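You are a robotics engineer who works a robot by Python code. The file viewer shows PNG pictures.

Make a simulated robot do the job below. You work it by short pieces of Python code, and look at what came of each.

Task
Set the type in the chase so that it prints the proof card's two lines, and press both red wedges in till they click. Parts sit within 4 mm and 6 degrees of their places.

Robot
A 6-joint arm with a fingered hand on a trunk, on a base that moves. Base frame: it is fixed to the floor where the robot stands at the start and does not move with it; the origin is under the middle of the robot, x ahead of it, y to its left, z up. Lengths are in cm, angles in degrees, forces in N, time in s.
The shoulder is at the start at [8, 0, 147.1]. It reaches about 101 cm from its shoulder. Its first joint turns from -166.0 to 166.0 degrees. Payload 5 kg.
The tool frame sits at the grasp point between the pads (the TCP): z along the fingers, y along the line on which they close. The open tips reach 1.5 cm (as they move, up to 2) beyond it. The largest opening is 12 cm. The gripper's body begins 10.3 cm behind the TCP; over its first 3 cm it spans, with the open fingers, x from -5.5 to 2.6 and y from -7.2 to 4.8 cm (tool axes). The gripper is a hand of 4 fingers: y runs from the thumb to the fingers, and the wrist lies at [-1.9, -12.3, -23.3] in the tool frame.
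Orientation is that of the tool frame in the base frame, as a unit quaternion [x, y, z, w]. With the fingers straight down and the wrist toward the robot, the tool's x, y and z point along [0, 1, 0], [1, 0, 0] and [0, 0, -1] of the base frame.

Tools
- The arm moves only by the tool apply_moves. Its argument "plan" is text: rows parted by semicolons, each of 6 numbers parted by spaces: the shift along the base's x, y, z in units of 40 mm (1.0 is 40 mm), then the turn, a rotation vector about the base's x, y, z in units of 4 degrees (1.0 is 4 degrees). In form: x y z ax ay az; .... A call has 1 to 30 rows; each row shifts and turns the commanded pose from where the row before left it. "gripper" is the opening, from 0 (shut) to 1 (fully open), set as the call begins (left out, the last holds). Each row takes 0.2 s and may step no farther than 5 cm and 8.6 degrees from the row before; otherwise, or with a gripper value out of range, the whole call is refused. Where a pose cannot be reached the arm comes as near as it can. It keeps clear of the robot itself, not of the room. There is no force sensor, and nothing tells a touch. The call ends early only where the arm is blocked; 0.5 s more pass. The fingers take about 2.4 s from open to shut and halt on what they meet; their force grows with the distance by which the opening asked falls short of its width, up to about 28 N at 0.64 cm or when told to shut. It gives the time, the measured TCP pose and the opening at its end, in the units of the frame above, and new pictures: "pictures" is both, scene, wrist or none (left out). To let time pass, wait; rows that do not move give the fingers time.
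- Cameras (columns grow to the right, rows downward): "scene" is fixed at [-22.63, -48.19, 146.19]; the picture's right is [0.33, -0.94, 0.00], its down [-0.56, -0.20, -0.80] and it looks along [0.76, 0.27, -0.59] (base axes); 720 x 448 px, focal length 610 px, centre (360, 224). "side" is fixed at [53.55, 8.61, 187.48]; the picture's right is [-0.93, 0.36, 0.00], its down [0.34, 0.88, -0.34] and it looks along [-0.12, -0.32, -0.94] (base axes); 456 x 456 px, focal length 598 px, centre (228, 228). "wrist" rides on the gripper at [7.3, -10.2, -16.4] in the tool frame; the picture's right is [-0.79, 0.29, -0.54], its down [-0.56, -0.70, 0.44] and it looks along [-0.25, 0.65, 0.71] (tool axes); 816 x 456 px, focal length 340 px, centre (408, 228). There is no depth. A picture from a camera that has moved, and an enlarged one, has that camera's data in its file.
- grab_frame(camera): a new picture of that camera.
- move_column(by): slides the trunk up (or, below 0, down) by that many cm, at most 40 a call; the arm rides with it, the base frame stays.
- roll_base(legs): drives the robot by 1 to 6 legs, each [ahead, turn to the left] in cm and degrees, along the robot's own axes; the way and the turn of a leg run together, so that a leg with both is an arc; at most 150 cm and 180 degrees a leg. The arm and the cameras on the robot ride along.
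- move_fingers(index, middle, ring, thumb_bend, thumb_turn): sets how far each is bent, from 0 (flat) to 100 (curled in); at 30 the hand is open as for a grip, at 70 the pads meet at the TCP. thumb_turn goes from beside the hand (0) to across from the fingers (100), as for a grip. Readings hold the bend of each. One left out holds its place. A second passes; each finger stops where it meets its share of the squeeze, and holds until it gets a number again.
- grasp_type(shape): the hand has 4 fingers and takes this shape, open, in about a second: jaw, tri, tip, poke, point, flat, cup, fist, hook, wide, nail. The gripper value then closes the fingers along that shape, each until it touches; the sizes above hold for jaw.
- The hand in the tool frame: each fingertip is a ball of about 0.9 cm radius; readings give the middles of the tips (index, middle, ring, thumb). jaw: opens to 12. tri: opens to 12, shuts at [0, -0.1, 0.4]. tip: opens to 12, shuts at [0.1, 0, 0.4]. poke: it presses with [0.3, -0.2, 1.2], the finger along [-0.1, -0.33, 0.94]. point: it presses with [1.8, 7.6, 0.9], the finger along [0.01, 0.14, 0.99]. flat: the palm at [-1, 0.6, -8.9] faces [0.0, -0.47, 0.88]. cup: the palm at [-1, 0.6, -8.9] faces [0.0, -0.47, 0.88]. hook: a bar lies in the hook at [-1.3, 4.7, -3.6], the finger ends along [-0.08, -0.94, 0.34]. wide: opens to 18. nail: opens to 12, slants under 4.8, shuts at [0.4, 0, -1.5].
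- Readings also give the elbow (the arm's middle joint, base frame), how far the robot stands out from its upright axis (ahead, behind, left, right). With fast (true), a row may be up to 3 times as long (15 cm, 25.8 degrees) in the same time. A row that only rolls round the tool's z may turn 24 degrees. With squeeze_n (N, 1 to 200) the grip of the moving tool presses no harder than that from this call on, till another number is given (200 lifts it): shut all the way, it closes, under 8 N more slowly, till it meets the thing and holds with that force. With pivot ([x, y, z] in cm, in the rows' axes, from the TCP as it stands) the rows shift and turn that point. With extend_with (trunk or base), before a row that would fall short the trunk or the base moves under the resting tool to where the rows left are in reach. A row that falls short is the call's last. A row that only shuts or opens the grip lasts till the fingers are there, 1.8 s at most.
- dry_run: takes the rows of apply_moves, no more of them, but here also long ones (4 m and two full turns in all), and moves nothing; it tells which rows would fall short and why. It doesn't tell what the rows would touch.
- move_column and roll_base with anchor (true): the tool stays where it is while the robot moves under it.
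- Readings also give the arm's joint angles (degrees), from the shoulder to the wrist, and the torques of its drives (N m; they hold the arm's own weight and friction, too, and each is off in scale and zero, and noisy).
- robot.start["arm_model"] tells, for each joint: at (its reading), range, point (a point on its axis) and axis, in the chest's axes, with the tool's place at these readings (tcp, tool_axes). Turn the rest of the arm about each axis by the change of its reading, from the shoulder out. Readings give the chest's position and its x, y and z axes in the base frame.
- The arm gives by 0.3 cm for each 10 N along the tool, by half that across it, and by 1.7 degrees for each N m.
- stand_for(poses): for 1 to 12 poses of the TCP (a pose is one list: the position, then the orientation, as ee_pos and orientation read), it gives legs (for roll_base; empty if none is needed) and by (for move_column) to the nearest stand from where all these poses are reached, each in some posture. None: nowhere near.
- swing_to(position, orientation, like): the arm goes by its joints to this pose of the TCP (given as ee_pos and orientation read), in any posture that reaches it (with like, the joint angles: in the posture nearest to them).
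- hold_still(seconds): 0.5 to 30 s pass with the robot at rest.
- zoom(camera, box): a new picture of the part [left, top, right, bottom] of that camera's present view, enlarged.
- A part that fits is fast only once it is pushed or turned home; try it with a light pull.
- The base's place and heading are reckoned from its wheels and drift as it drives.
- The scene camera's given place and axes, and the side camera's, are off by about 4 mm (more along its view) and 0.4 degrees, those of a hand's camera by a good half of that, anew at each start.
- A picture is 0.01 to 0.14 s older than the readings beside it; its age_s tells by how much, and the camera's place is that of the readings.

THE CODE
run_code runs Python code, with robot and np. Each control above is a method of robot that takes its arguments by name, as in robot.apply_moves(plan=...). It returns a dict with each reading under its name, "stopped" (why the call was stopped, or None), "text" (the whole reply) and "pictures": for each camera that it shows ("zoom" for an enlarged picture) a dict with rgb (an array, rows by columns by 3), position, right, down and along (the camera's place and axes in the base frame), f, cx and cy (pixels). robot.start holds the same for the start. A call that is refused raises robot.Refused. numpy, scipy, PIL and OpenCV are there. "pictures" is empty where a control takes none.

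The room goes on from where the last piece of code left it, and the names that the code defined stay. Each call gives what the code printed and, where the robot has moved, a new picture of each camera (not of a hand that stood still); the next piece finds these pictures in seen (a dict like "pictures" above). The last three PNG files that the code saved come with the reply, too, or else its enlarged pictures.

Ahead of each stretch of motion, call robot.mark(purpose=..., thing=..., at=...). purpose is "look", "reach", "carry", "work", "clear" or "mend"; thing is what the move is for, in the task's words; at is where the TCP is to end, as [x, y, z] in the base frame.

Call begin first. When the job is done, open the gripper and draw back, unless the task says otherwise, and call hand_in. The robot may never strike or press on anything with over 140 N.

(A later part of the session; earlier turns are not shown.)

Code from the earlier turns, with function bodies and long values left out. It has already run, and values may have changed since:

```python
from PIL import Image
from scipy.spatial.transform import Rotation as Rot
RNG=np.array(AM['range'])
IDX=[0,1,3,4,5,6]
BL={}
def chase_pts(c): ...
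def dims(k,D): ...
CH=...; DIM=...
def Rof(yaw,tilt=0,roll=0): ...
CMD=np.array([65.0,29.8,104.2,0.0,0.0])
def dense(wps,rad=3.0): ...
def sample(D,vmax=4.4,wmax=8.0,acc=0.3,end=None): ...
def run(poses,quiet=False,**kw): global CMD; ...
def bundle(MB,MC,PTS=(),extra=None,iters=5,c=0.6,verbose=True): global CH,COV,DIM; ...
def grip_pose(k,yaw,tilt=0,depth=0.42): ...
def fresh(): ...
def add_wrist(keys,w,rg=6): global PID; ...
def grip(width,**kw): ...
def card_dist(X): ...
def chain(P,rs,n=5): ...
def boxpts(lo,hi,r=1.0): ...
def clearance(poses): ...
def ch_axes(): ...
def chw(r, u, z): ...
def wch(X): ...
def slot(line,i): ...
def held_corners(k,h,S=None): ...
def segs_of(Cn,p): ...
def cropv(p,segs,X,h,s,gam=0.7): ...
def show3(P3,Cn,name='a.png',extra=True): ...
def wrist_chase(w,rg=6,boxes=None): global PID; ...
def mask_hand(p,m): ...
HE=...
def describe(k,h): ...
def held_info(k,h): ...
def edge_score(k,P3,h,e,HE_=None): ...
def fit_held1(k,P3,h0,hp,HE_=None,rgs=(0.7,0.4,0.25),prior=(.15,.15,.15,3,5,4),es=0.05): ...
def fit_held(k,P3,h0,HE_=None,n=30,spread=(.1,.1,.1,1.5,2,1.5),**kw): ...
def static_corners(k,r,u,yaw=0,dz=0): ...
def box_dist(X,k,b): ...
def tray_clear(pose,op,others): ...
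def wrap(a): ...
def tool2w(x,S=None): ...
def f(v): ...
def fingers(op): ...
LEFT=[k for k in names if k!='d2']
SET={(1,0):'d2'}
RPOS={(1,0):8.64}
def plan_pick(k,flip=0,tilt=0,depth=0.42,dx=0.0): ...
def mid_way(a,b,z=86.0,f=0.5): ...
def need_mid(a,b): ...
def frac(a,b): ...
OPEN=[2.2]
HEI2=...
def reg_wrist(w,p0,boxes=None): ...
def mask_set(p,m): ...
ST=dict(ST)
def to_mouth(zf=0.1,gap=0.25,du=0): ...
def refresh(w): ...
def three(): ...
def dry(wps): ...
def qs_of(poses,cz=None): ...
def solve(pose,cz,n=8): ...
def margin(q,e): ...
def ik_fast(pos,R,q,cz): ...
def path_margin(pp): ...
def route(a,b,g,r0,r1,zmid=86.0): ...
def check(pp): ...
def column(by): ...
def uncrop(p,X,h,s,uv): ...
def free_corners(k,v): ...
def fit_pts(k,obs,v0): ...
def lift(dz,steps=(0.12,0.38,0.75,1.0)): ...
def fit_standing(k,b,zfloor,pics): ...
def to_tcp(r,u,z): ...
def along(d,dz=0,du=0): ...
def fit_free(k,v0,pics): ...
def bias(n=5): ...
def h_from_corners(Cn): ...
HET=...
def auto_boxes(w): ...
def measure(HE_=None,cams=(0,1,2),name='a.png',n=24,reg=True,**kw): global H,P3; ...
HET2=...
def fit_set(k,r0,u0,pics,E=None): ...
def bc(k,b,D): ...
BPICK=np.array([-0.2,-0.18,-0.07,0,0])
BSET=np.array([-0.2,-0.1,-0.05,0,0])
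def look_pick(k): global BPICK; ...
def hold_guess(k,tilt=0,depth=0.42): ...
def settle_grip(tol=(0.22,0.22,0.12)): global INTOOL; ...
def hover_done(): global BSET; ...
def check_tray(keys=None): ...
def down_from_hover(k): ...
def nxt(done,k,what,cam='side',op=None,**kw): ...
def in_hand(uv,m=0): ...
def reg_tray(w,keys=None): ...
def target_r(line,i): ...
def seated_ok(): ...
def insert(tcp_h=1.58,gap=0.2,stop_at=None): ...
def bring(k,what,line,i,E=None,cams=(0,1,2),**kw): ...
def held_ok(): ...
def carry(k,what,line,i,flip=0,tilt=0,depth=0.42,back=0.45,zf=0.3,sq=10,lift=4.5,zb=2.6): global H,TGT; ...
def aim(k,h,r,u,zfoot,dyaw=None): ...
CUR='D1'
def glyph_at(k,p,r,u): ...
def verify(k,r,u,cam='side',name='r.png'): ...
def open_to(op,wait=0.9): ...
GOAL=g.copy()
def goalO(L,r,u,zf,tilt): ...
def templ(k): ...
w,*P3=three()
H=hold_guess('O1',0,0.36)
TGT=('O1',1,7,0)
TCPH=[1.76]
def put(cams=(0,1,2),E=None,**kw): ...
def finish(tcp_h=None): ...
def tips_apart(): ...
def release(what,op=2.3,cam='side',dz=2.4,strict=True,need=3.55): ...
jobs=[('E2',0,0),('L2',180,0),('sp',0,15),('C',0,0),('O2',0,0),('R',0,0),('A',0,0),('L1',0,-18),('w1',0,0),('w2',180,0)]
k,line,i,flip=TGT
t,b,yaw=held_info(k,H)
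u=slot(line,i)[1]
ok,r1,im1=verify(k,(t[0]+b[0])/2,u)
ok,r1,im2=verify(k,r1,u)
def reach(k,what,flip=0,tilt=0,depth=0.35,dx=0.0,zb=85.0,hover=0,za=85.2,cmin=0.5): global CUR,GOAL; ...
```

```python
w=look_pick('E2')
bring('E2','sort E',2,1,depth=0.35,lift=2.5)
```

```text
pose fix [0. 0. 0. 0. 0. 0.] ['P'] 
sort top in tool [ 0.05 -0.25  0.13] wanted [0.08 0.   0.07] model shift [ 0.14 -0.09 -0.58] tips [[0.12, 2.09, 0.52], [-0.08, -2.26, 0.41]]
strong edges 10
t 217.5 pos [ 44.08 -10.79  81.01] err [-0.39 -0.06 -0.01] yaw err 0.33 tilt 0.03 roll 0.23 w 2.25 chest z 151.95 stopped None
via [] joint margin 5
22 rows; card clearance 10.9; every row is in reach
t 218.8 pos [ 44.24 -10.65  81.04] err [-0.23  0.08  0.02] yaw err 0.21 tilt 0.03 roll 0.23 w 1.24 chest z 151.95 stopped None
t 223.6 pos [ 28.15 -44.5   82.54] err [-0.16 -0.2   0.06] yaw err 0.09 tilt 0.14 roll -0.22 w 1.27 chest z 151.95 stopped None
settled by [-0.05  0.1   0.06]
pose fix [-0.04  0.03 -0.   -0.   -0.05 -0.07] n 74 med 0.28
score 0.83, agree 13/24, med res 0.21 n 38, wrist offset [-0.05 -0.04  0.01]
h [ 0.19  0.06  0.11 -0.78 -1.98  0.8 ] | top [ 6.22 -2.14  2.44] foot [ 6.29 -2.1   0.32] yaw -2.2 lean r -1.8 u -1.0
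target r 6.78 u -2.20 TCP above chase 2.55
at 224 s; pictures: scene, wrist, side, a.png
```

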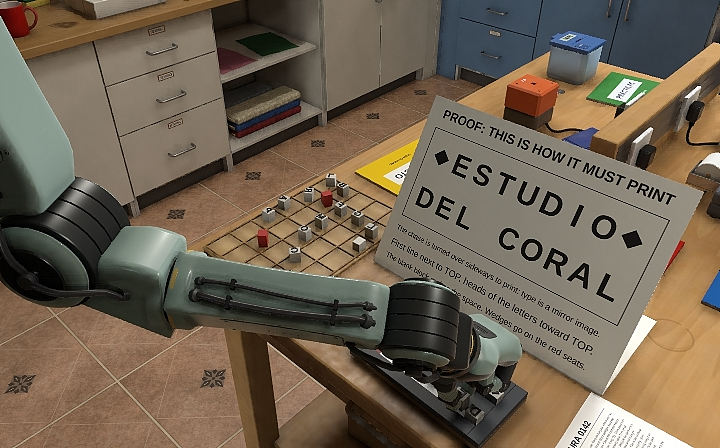

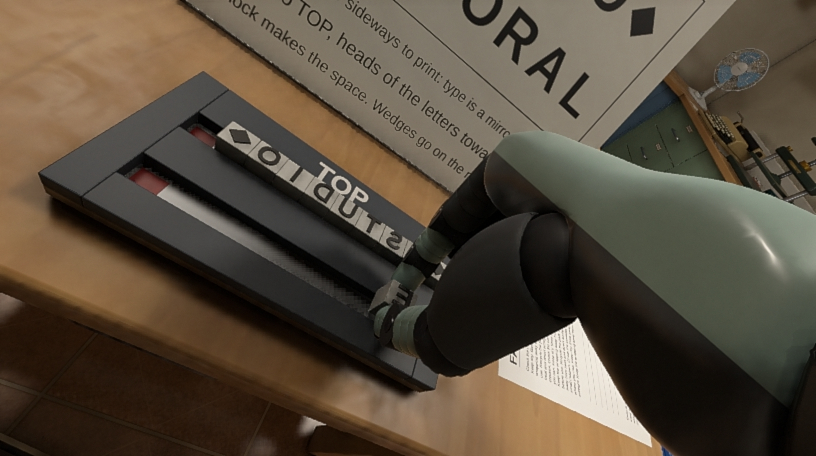

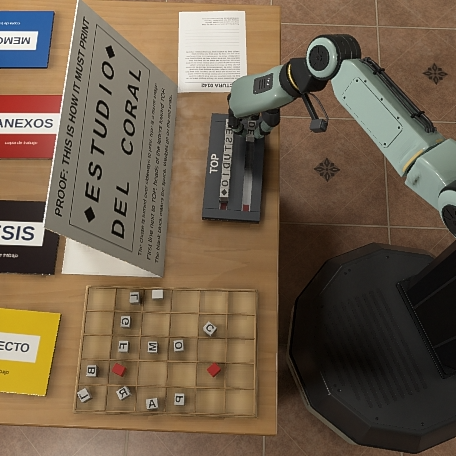

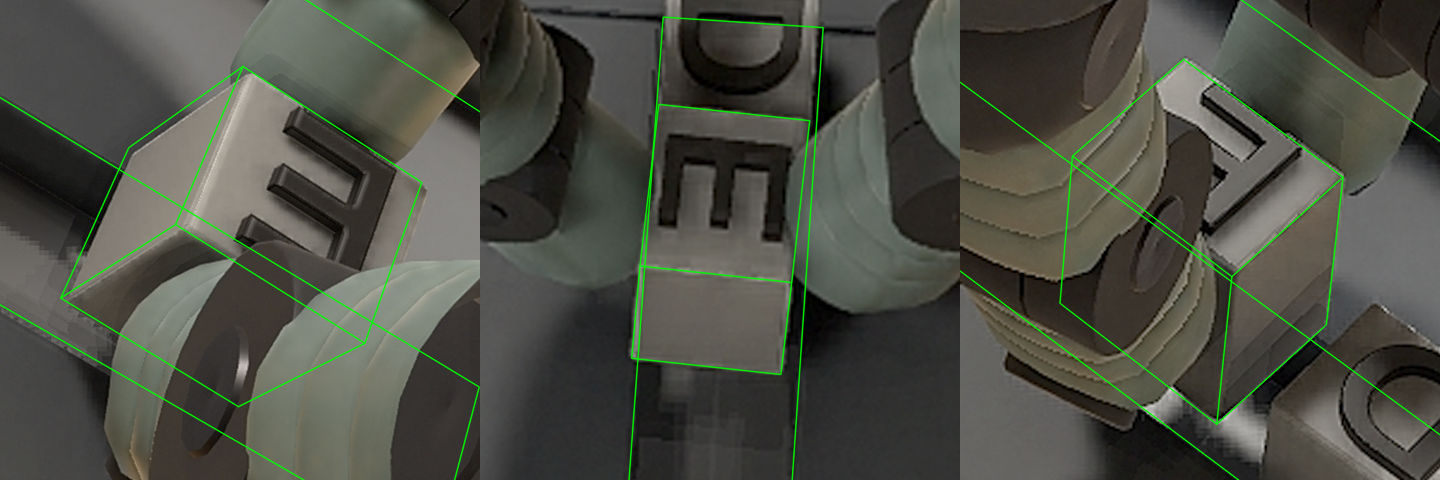

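```python
put(); seated_ok()
```

```text
t 225.2 pos [ 27.68 -44.68  81.52] err [-0.32  0.09 -0.13] yaw err 0.23 tilt 0.00 roll 0.00 w 1.17 chest z 151.95 stopped None
settled by [ 0.14 -0.01  0.16]
pose fix [-0.05 -0.1   0.02 -0.06 -0.08 -0.11] n 72 med 0.34
score 0.83, agree 9/15, med res 0.22 n 25, wrist offset [-0.02 -0.02  0.01]
h [ 0.15  0.03  0.08  0.11 -0.72  0.26] | top [ 6.76 -2.25  1.58] foot [ 6.78 -2.25 -0.54] yaw -0.3 lean r -0.8 u -0.0
target r 6.78 u -2.20 TCP above chase 1.66
at 225 s; pictures: scene, wrist, side, p.png
```

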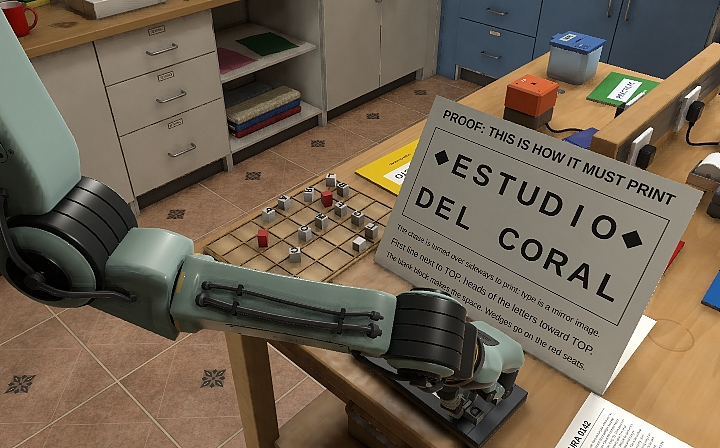

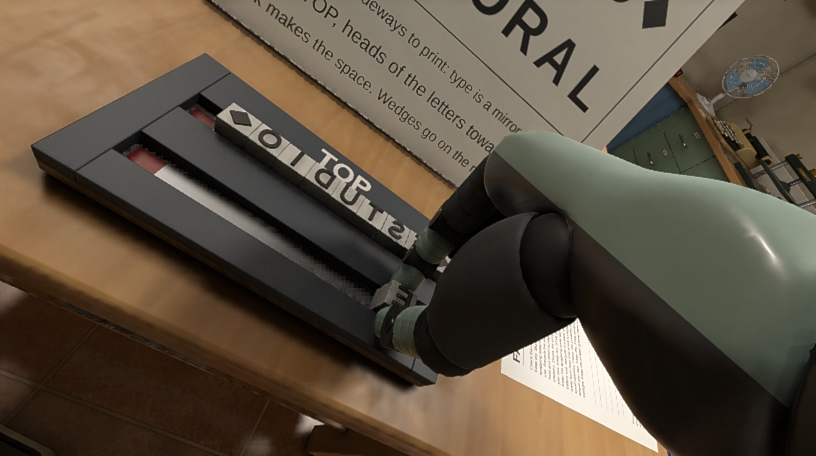

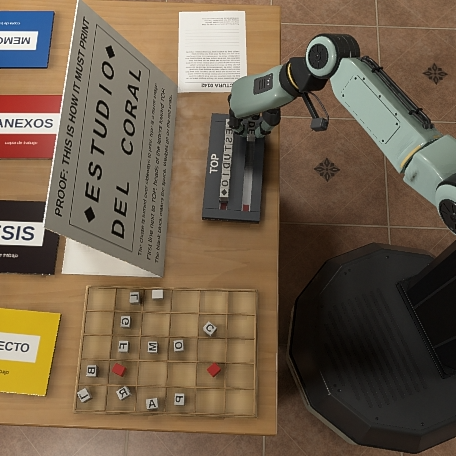

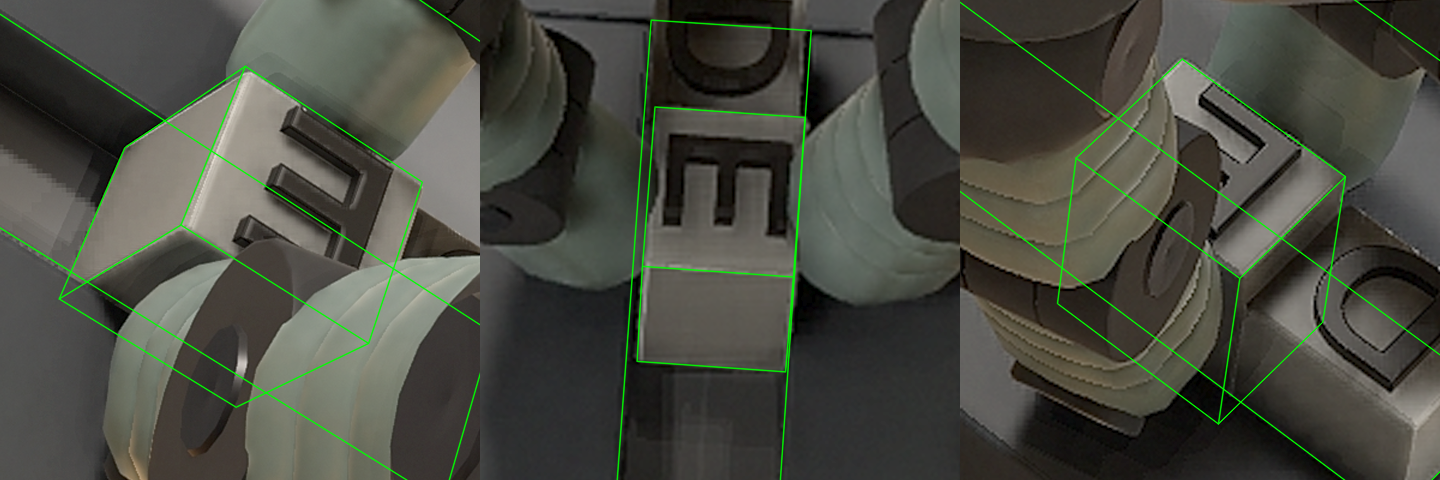

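```python
print(HE); print(HEI2); print(HET); print(HET2)
finish(); release('sort E',2.3)
reach('L2','sort L',flip=180)
w=look_pick('L2')
```

```text
{'wrist': [(1, 2, 0.1, 0.85, 2), (1, 5, 0.1, 0.9, 3), (5, 6, 0.1, 0.9, 3), (2, 6, 0.15, 0.9, 2), (0, 3, 0.05, 0.45, 2), (0, 1, 0.05, 0.25, 1), (6, 7, 0.03, 0.18, 1)], 'side': [(0, 3, 0.1, 0.9, 2), (1, 2, 0.1, 0.9, 2), (5, 6, 0.1, 0.9, 3), (1, 5, 0.35, 0.9, 2), (2, 6, 0.4, 0.9, 2), (0, 1, 0.04, 0.22, 1), (3, 2, 0.04, 0.2, 1)], 'scene': [(0, 3, 0.1, 0.9, 2), (0, 4, 0.1, 0.9, 3), (4, 7, 0.1, 0.9, 3), (3, 7, 0.1, 0.9, 2), (7, 6, 0.05, 0.3, 1)]}
{'wrist': [(1, 2, 0.1, 0.85, 2), (1, 5, 0.1, 0.55, 2), (2, 6, 0.15, 0.5, 2), (0, 3, 0.05, 0.45, 2), (0, 1, 0.05, 0.25, 1)], 'side': [(1, 2, 0.1, 0.9, 2), (5, 6, 0.1, 0.9, 3), (1, 5, 0.35, 0.9, 2), (2, 6, 0.4, 0.9, 2), (0, 1, 0.04, 0.22, 1), (3, 2, 0.04, 0.2, 1)], 'scene': [(0, 3, 0.1, 0.9, 2), (3, 7, 0.1, 0.5, 2), (0, 1, 0.03, 0.2, 1), (3, 2, 0.03, 0.2, 1)]}
{'wrist': [(1, 2, 0.1, 0.9, 2), (1, 5, 0.1, 0.9, 3), (5, 6, 0.1, 0.9, 3), (2, 6, 0.2, 0.9, 2), (6, 7, 0.05, 0.7, 2), (0, 3, 0.05, 0.35, 1)], 'scene': [(0, 3, 0.1, 0.9, 2), (0, 4, 0.1, 0.9, 3), (4, 7, 0.1, 0.9, 3), (3, 7, 0.1, 0.9, 2), (1, 2, 0.1, 0.7, 2), (0, 1, 0.03, 0.25, 1), (3, 2, 0.03, 0.25, 1), (7, 6, 0.03, 0.3, 1)]}
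{'wrist': [(1, 2, 0.1, 0.9, 2), (1, 5, 0.1, 0.9, 3), (5, 6, 0.1, 0.4, 1), (2, 6, 0.2, 0.6, 2), (0, 3, 0.05, 0.35, 1)], 'scene': [(0, 3, 0.1, 0.9, 2), (3, 7, 0.1, 0.5, 2), (1, 2, 0.1, 0.7, 2), (0, 1, 0.03, 0.25, 1), (3, 2, 0.03, 0.25, 1)]}
t 226.7 pos [ 27.66 -44.69  81.53] err [-0.34  0.08 -0.12] yaw err 0.23 tilt -0.06 roll -0.10 w 2.19 chest z 151.95 stopped None
t 227.2 pos [ 27.66 -44.69  81.53] err [-0.34  0.08 -0.12] yaw err 0.23 tilt -0.06 roll -0.10 w 2.2 chest z 151.95 stopped None
tips apart 4.32
face of E2 match 0.88 at r 6.79 u -2.26
t 228.5 pos [ 27.78 -44.93  83.96] err [-0.22 -0.16 -0.09] yaw err 0.23 tilt -0.06 roll -0.10 w 2.2 chest z 151.95 stopped None
face of E2 match 0.87 at r 6.79 u -2.26
tray differs at []
L2 open 2.3 dy 0.00 clear 0.36 [(0.82, 'B'), (2.06, 'w2')]
via [[46.0, -20.0, 86.0, 1.0, 0.0]] joint margin 9
19 rows; card clearance 4.5; every row is in reach
t 232.5 pos [74.03 -8.34 80.85] err [-0.1  -0.1  -0.16] yaw err 0.34 tilt -0.23 roll 0.10 w 2.2 chest z 151.95 stopped None
pose fix [0. 0. 0. 0. 0. 0.] ['R'] 
sort top in tool [ 0.23 -0.03  0.12] wanted [0.08 0.   0.07] model shift [ 0.11 -0.01  0.25] tips [[0.12, 2.11, 0.46], [0.04, -2.21, 0.35]]
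strong edges 11
at 232 s; pictures: scene, wrist, side, r.png, a.png
```

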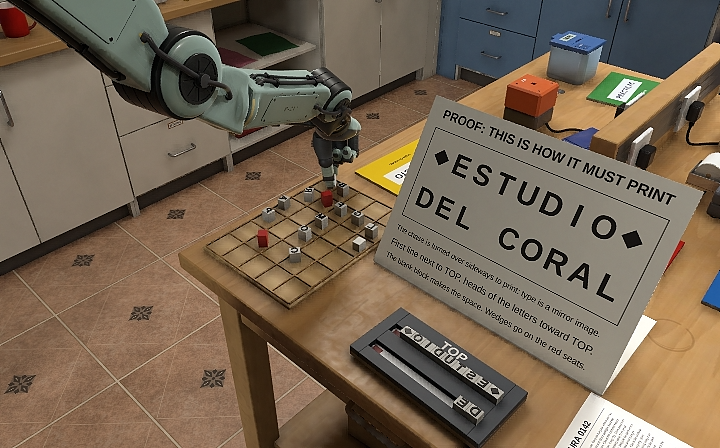

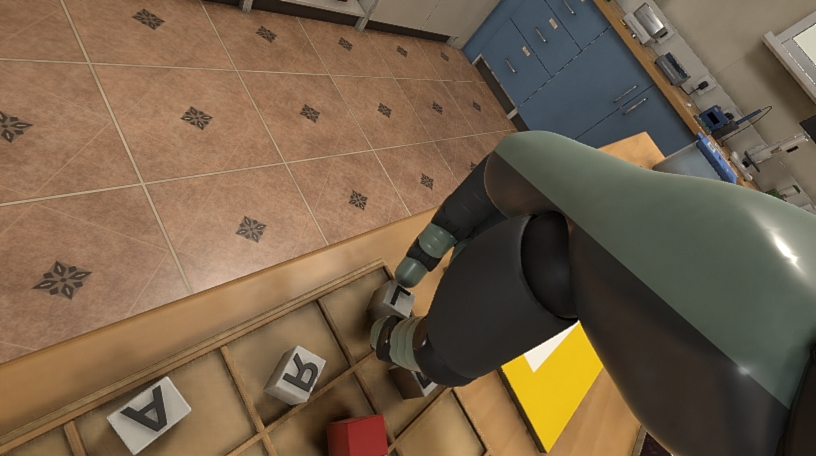

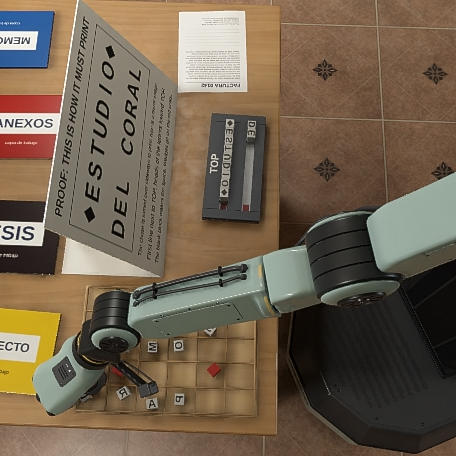

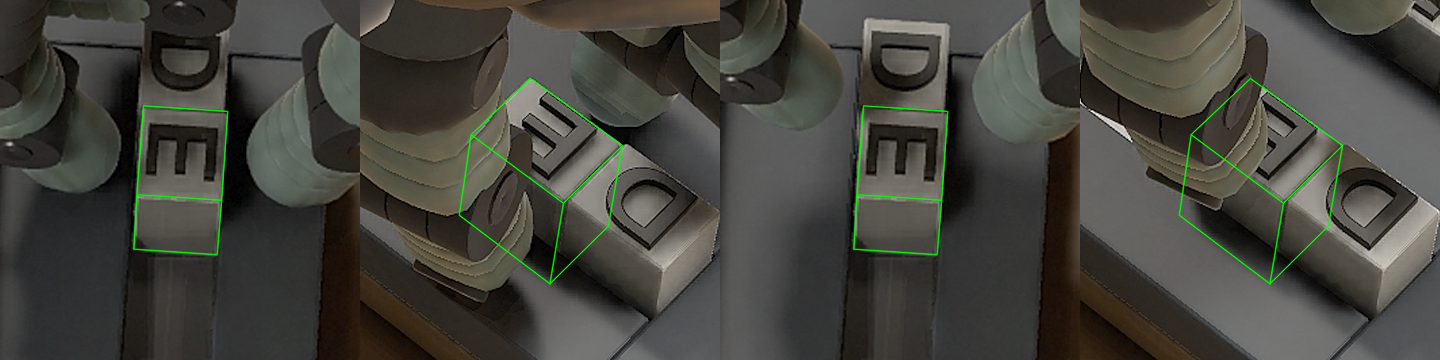

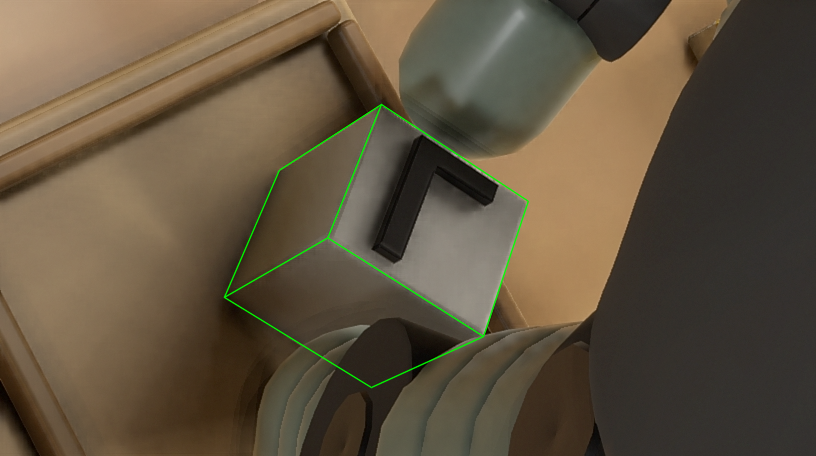

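```python
def plan_carry(k,line,i,flip=0,tilt=0,depth=0.35,back=0.45,zf=0.3,lift=4.5,zb=2.6):
    Hh=hold_guess(k,tilt,depth)
    rr=target_r(line,i); uu=slot(line,i)[1]; yw=CH[2]+flip
    Rt=Rof(yw,tilt); hh=dims(k,DIM)[2]; foot=Hh[:3]+Rot.from_rotvec(Hh[3:],degrees=True).apply([0,0,hh])
    g=np.r_[chw(rr-back,uu,zf)-Rt@foot,yw+(Hh[5])-0.3,tilt]-BSET
    a=CMD.copy(); a[2]+=lift; b=g.copy(); b[:3]+=np.array([0,0,zb])-0.5*ch_axes()[0]
    return a,b,g
a,b,g=plan_carry('L2',2,2,-180,zb=2.0)
print(a,b,g)
try:
    pp=route(a,b,g,1.5,1.6); check(pp); print(np.c_[pp.round(1),path_margin(pp).round(0),clearance(pp).round(1)])
except Exception as e: print(e)
```

```text
[74.12517954 -8.24143657 85.50792168 10.20968951  0.        ] [  29.41625198  -41.91965578   84.47710374 -206.84034117    0.        ] [  29.20067874  -42.37079675   82.47710374 -206.84034117    0.        ]
no route
at 232 s; pictures: none, as the robot has not moved
```

```python
print(RNG.round(0).tolist(),IDX,ST['q'])
def trial(wps,rads):
    D=dense([CMD]+wps,rads); pp=sample(D); pp=np.vstack([pp[:-1],pp[-2]+(pp[-1]-pp[-2])*0.75,pp[-1]])
    return pp,path_margin(pp),clearance(pp)
def qpath(pp):
    q=ST['q'].copy(); out=[]
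    for p in pp:
        q,e=ik_fast(p[:3],Rof(p[3],p[4]),q,ST['chest'][2]); out.append(q.copy())
    return np.array(out)
pp,m,c=trial([a,np.r_[46,-18,86,-60,0],b,g],[1.5,8,1.6])
print(np.c_[pp.round(0),m.round(0),c.round(1),qpath(pp).round(0)])
```

```text
[[-164.0, 164.0], [-66.0, 124.0], [0.0, 0.0], [2.0, 147.0], [-164.0, 164.0], [-115.0, 115.0], [-172.0, 172.0]] [0, 1, 3, 4, 5, 6] [ 12.8  31.9   0.   38.5  22.4 -37.9 -37.2]
[[  74.    -8.    82.    10.     0.    10.    10.9   13.    31.     0.
    41.    22.   -40.   -36. ]
 [  74.    -8.    84.    10.     0.    14.    11.4   13.    29.     0.
    49.    20.   -45.   -33. ]
 [  72.    -9.    86.     5.     0.    20.    12.1   13.    24.     0.
    60.    14.   -49.   -24. ]
 [  69.   -10.    86.    -3.     0.    25.    11.4   13.    18.     0.
    69.     8.   -51.   -14. ]
 [  66.   -11.    86.   -10.     0.    28.    10.5   13.    13.     0.
    77.     2.   -53.    -4. ]
 [  63.   -12.    86.   -18.     0.    32.     8.5   14.     8.     0.
    83.    -3.   -54.     6. ]
 [  60.   -13.    86.   -26.     0.    34.     6.8   14.     4.     0.
    88.    -9.   -56.    15. ]
 [  56.   -14.    86.   -34.     0.    33.     5.3   14.     0.     0.
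    93.   -14.   -58.    24. ]
 [  53.   -15.    86.   -42.     0.    27.     6.    14.    -3.     0.
    96.   -19.   -61.    32. ]
 [  50.   -17.    86.   -50.     0.    21.     6.8   15.    -6.     0.
    99.   -23.   -64.    40. ]
 [  48.   -18.    86.   -58.     0.    17.     7.8   15.    -8.     0.
   101.   -26.   -67.    47. ]
 [  46.   -19.    86.   -65.     0.    16.     8.9   16.    -8.     0.
   102.   -29.   -70.    54. ]
 [  45.   -20.    86.   -73.     0.    17.     9.7   16.    -8.     0.
   101.   -32.   -74.    61. ]
 [  44.   -21.    86.   -81.     0.    19.    10.3   17.    -7.     0.
   100.   -34.   -77.    67. ]
 [  43.   -23.    86.   -89.     0.    22.    10.9   18.    -5.     0.
    98.   -35.   -81.    73. ]
 [  42.   -24.    86.   -97.     0.    25.    11.1   19.    -4.     0.
    97.   -36.   -85.    78. ]
 [  41.   -25.    86.  -105.     0.    27.    11.4   21.    -2.     0.
    95.   -37.   -88.    84. ]
 [  40.   -27.    85.  -113.     0.    23.    11.6   23.    -0.     0.
    93.   -37.   -92.    89. ]
 [  39.   -28.    85.  -120.     0.    20.    11.7   25.     2.     0.
    90.   -37.   -95.    93. ]
 [  38.   -29.    85.  -128.     0.    17.    10.9   27.     4.     0.
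    88.   -37.   -98.    98. ]
 [  37.   -30.    85.  -136.     0.    14.    10.2   29.     6.     0.
    85.   -36.  -101.   103. ]
 [  37.   -32.    85.  -144.     0.    12.     9.7   32.     8.     0.
    82.   -35.  -103.   108. ]
 [  36.   -33.    85.  -152.     0.     9.     9.4   34.    11.     0.
    79.   -34.  -106.   113. ]
 [  35.   -34.    85.  -160.     0.     8.     9.4   37.    13.     0.
    75.   -32.  -107.   118. ]
 [  34.   -36.    85.  -167.     0.     6.     9.5   40.    16.     0.
    71.   -30.  -109.   123. ]
 [  33.   -37.    85.  -175.     0.     5.     9.8   42.    18.     0.
    67.   -28.  -110.   129. ]
 [  32.   -38.    85.  -183.     0.     4.    10.3   45.    21.     0.
    63.   -26.  -111.   134. ]
 [  31.   -39.    85.  -191.     0.     4.    10.9   48.    24.     0.
    58.   -23.  -111.   140. ]
 [  30.   -41.    85.  -199.     0.     4.    10.7   51.    27.     0.
    53.   -20.  -111.   146. ]
 [  30.   -42.    84.  -205.     0.     4.    10.6   53.    30.     0.
    48.   -18.  -111.   150. ]
 [  29.   -42.    83.  -207.     0.     8.    10.    54.    33.     0.
    41.   -17.  -107.   152. ]
 [  29.   -42.    83.  -207.     0.     9.     9.7   54.    33.     0.
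    39.   -17.  -105.   153. ]
 [  29.   -42.    82.  -207.     0.     9.     9.7   54.    34.     0.
    38.   -17.  -105.   153. ]]
at 232 s; pictures: none, as the robot has not moved
```

```python
def carry_pp(k,what,line,i,pp,flip=0,tilt=0,depth=0.35,sq=10):
    global H,TGT
    H=hold_guess(k,tilt,depth); TGT=(k,line,i,flip); check(pp)
    if OPEN[0]>0: grip(0,squeeze_n=sq); OPEN[0]=0
    held_ok()
    if k in LEFT: LEFT.remove(k)
    robot.mark(purpose='carry',thing=what,at=list(chw(target_r(line,i),slot(line,i)[1],1.7)))
    run(pp); held_ok()
def show_held(name='a.png'):
    global P3
    w,*P3=three(); reg_wrist(w,P3[0],auto_boxes(w)); Cn=held_corners(TGT[0],H); X=Cn.mean(0); describe(TGT[0],H)
    Image.fromarray(np.hstack([cropv(p,segs_of(Cn,p)+chase_pts(CH)[4:],X,hh,s) for p,hh,s in zip(P3,(200,75,100),(1.2,3.2,2.4))])).save(name)
carry_pp('L2','sort L',2,2,pp,flip=-180)
show_held()
```

```text
33 rows; card clearance 5.3; every row is in reach
t 233.8 pos [73.77 -8.31 80.96] err [-0.36 -0.07 -0.05] yaw err 0.18 tilt -0.32 roll 0.03 w 1.21 chest z 151.95 stopped None
t 240.4 pos [ 29.31 -41.52  84.6 ] err [-0.33  0.07  0.13] yaw err 0.20 tilt 0.12 roll 0.19 w 1.05 chest z 151.95 stopped None
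t 241.4 pos [ 28.72 -42.35  82.44] err [-0.48  0.02 -0.04] yaw err 0.34 tilt 0.22 roll 0.13 w 1.05 chest z 151.95 stopped None
settled by [-0.01  0.05  0.09]
pose fix [ 0.05 -0.03 -0.04  0.   -0.02  0.02] n 8 med 0.11
h [ 0.21 -0.01  0.11  0.4   0.   -1.  ] | top [ 4.46 -2.44  2.34] foot [ 4.47 -2.42  0.21] yaw -0.0 lean r -0.2 u -0.4
at 241 s; pictures: scene, wrist, side, a.png
```

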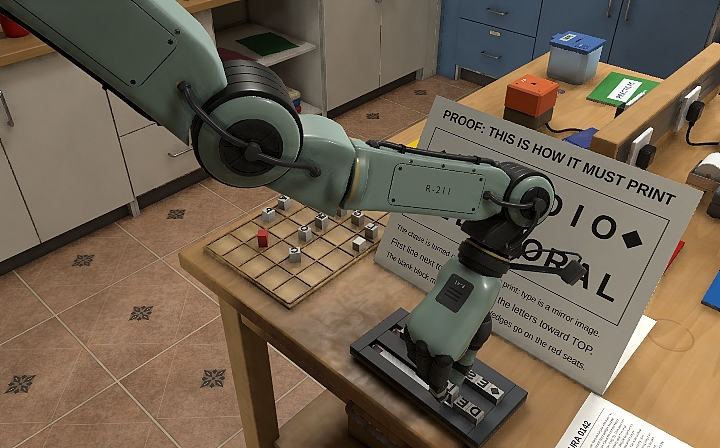

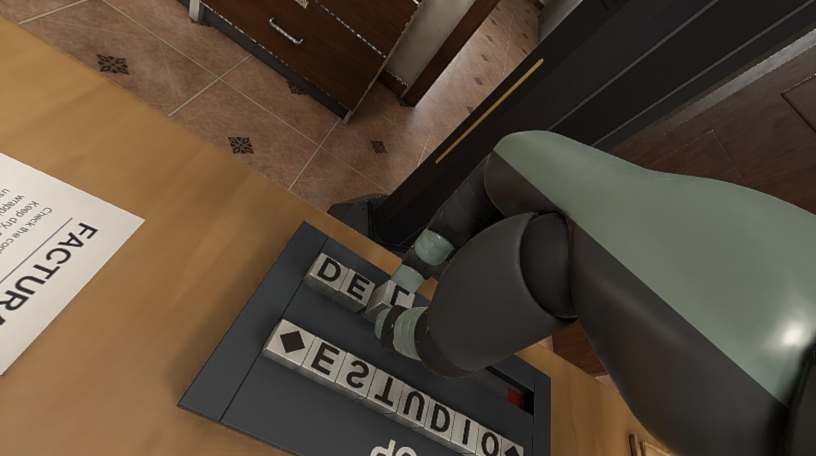

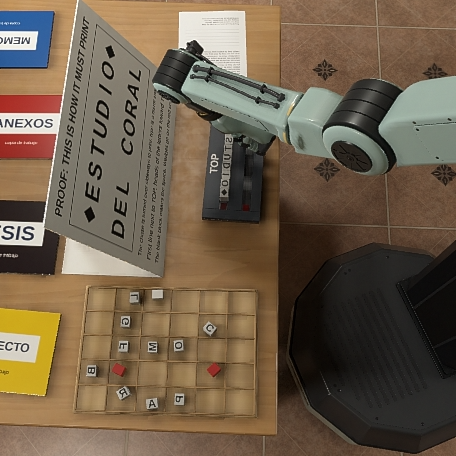

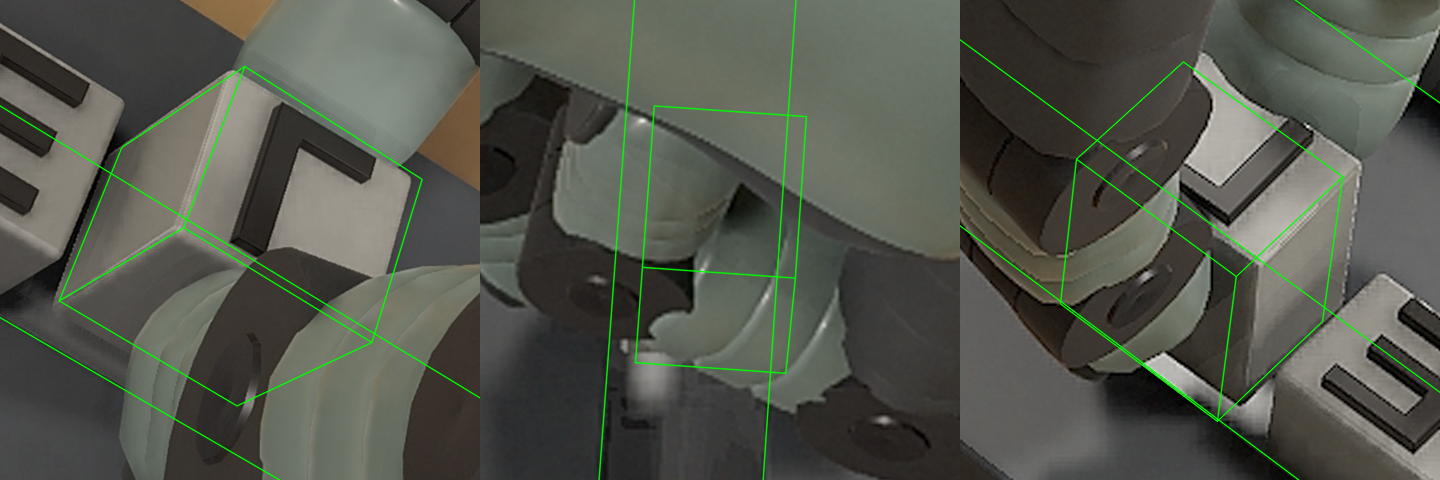

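```python
HER={'wrist':[(1,2,0.1,0.9,2),(1,5,0.1,0.9,3),(5,6,0.1,0.9,3),(2,6,0.15,0.9,2),(0,3,0.05,0.45,2),(0,1,0.05,0.25,1),(6,7,0.03,0.3,1)],
     'scene':[(1,2,0.1,0.9,2),(2,6,0.1,0.8,3),(1,5,0.1,0.9,3),(4,5,0.35,0.95,2),(5,6,0.1,0.6,2),(2,3,0.05,0.3,1),(2,3,0.7,0.95,1)]}
RB=[[170,310,374,424],[200,215,404,329],[400,342,604,456],[230,342,434,456]]
def measure(HE_=None,cams=(0,1,2),name='a.png',n=24,reg=True,boxes=None,**kw):
    global H,P3
    w,*P3=three(); k=TGT[0]
    if reg: reg_wrist(w,P3[0],boxes or (RB if TGT[3] else auto_boxes(w)))
    H=fit_held(k,[P3[c] for c in cams],H,HE_,n=n,es=0.025 if reg else 0.05,**kw); describe(k,H); print('target r %.2f u %.2f'%(target_r(*TGT[1:3]),slot(*TGT[1:3])[1]),'TCP above chase %.2f'%(ST['pos'][2]-CH[3]))
    Cn=held_corners(k,H); X=Cn.mean(0)
    Image.fromarray(np.hstack([cropv(p,segs_of(Cn,p)+chase_pts(CH)[4:],X,hh,s) for p,hh,s in zip(P3,(200,75,100),(1.2,3.2,2.4))])).save(name)
H[:3]+=[0.05,-0.1,0]
measure(HER,(0,2))
```

```text
pose fix [ 0.06 -0.01 -0.05  0.01 -0.03  0.03] n 16 med 0.04
score 0.85, agree 8/24, med res 0.18 n 28, wrist offset [-0.01 -0.01 -0.  ]
h [ 0.34 -0.16 -0.03  1.47 -0.73 -2.21] | top [ 4.58 -2.3   2.47] foot [ 4.56 -2.25  0.35] yaw 1.2 lean r 0.5 u -1.5
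target r 4.93 u -2.20 TCP above chase 2.43
at 241 s; pictures: a.png
```

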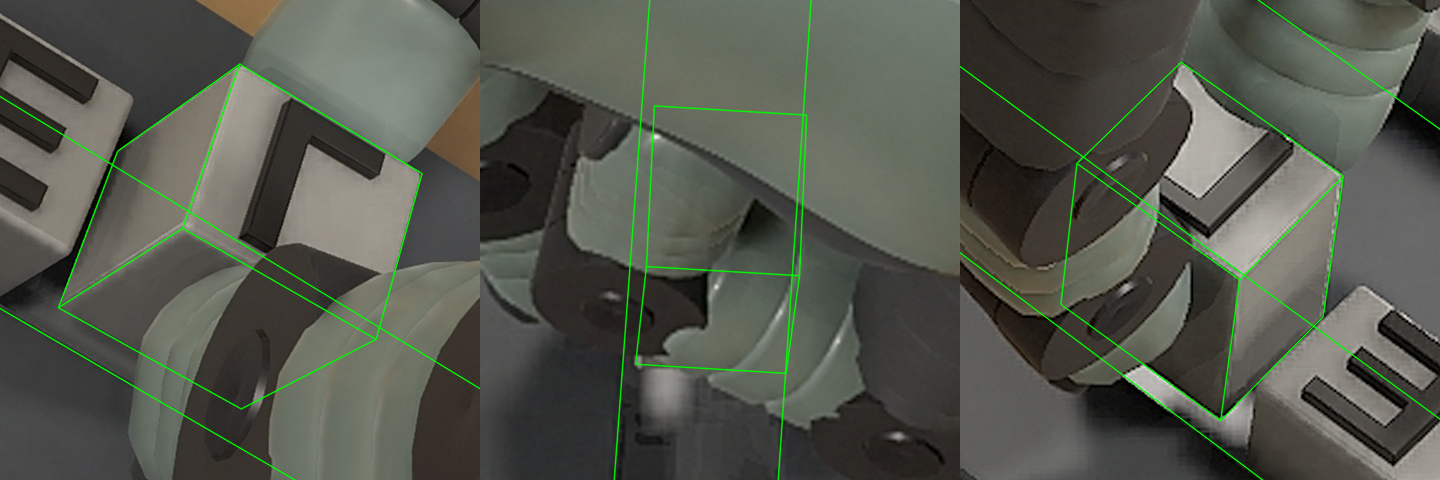

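```python
HER2={'wrist':[(1,2,0.1,0.9,2),(1,5,0.1,0.25,1),(2,6,0.1,0.6,2),(0,3,0.05,0.45,2),(0,1,0.05,0.25,1),(2,3,0.03,0.15,1)],
     'scene':[(1,2,0.1,0.9,2),(1,5,0.1,0.6,2),(2,6,0.05,0.25,1),(2,3,0.05,0.3,1),(2,3,0.7,0.95,1)]}
TCPH[0]=1.70
put((0,2),HER2); seated_ok(); TCPH[0]=1.72
```

```text
t 242.7 pos [ 28.76 -42.74  81.8 ] err [-0.33  0.02  0.06] yaw err 0.18 tilt 0.00 roll 0.00 w 1.15 chest z 151.95 stopped None
settled by [-0.25  0.11  0.04]
pose fix [ 0.13  0.01 -0.09  0.02 -0.05 -0.04] n 15 med 0.16
score 0.80, agree 7/15, med res 0.12 n 15, wrist offset [-0. -0. -0.]
h [ 0.32 -0.13 -0.04  2.09 -1.16 -1.85] | top [ 4.91 -2.32  1.76] foot [ 4.87 -2.25 -0.36] yaw 0.0 lean r 1.0 u -2.0
target r 4.93 u -2.20 TCP above chase 1.72
at 243 s; pictures: scene, wrist, side, p.png
```

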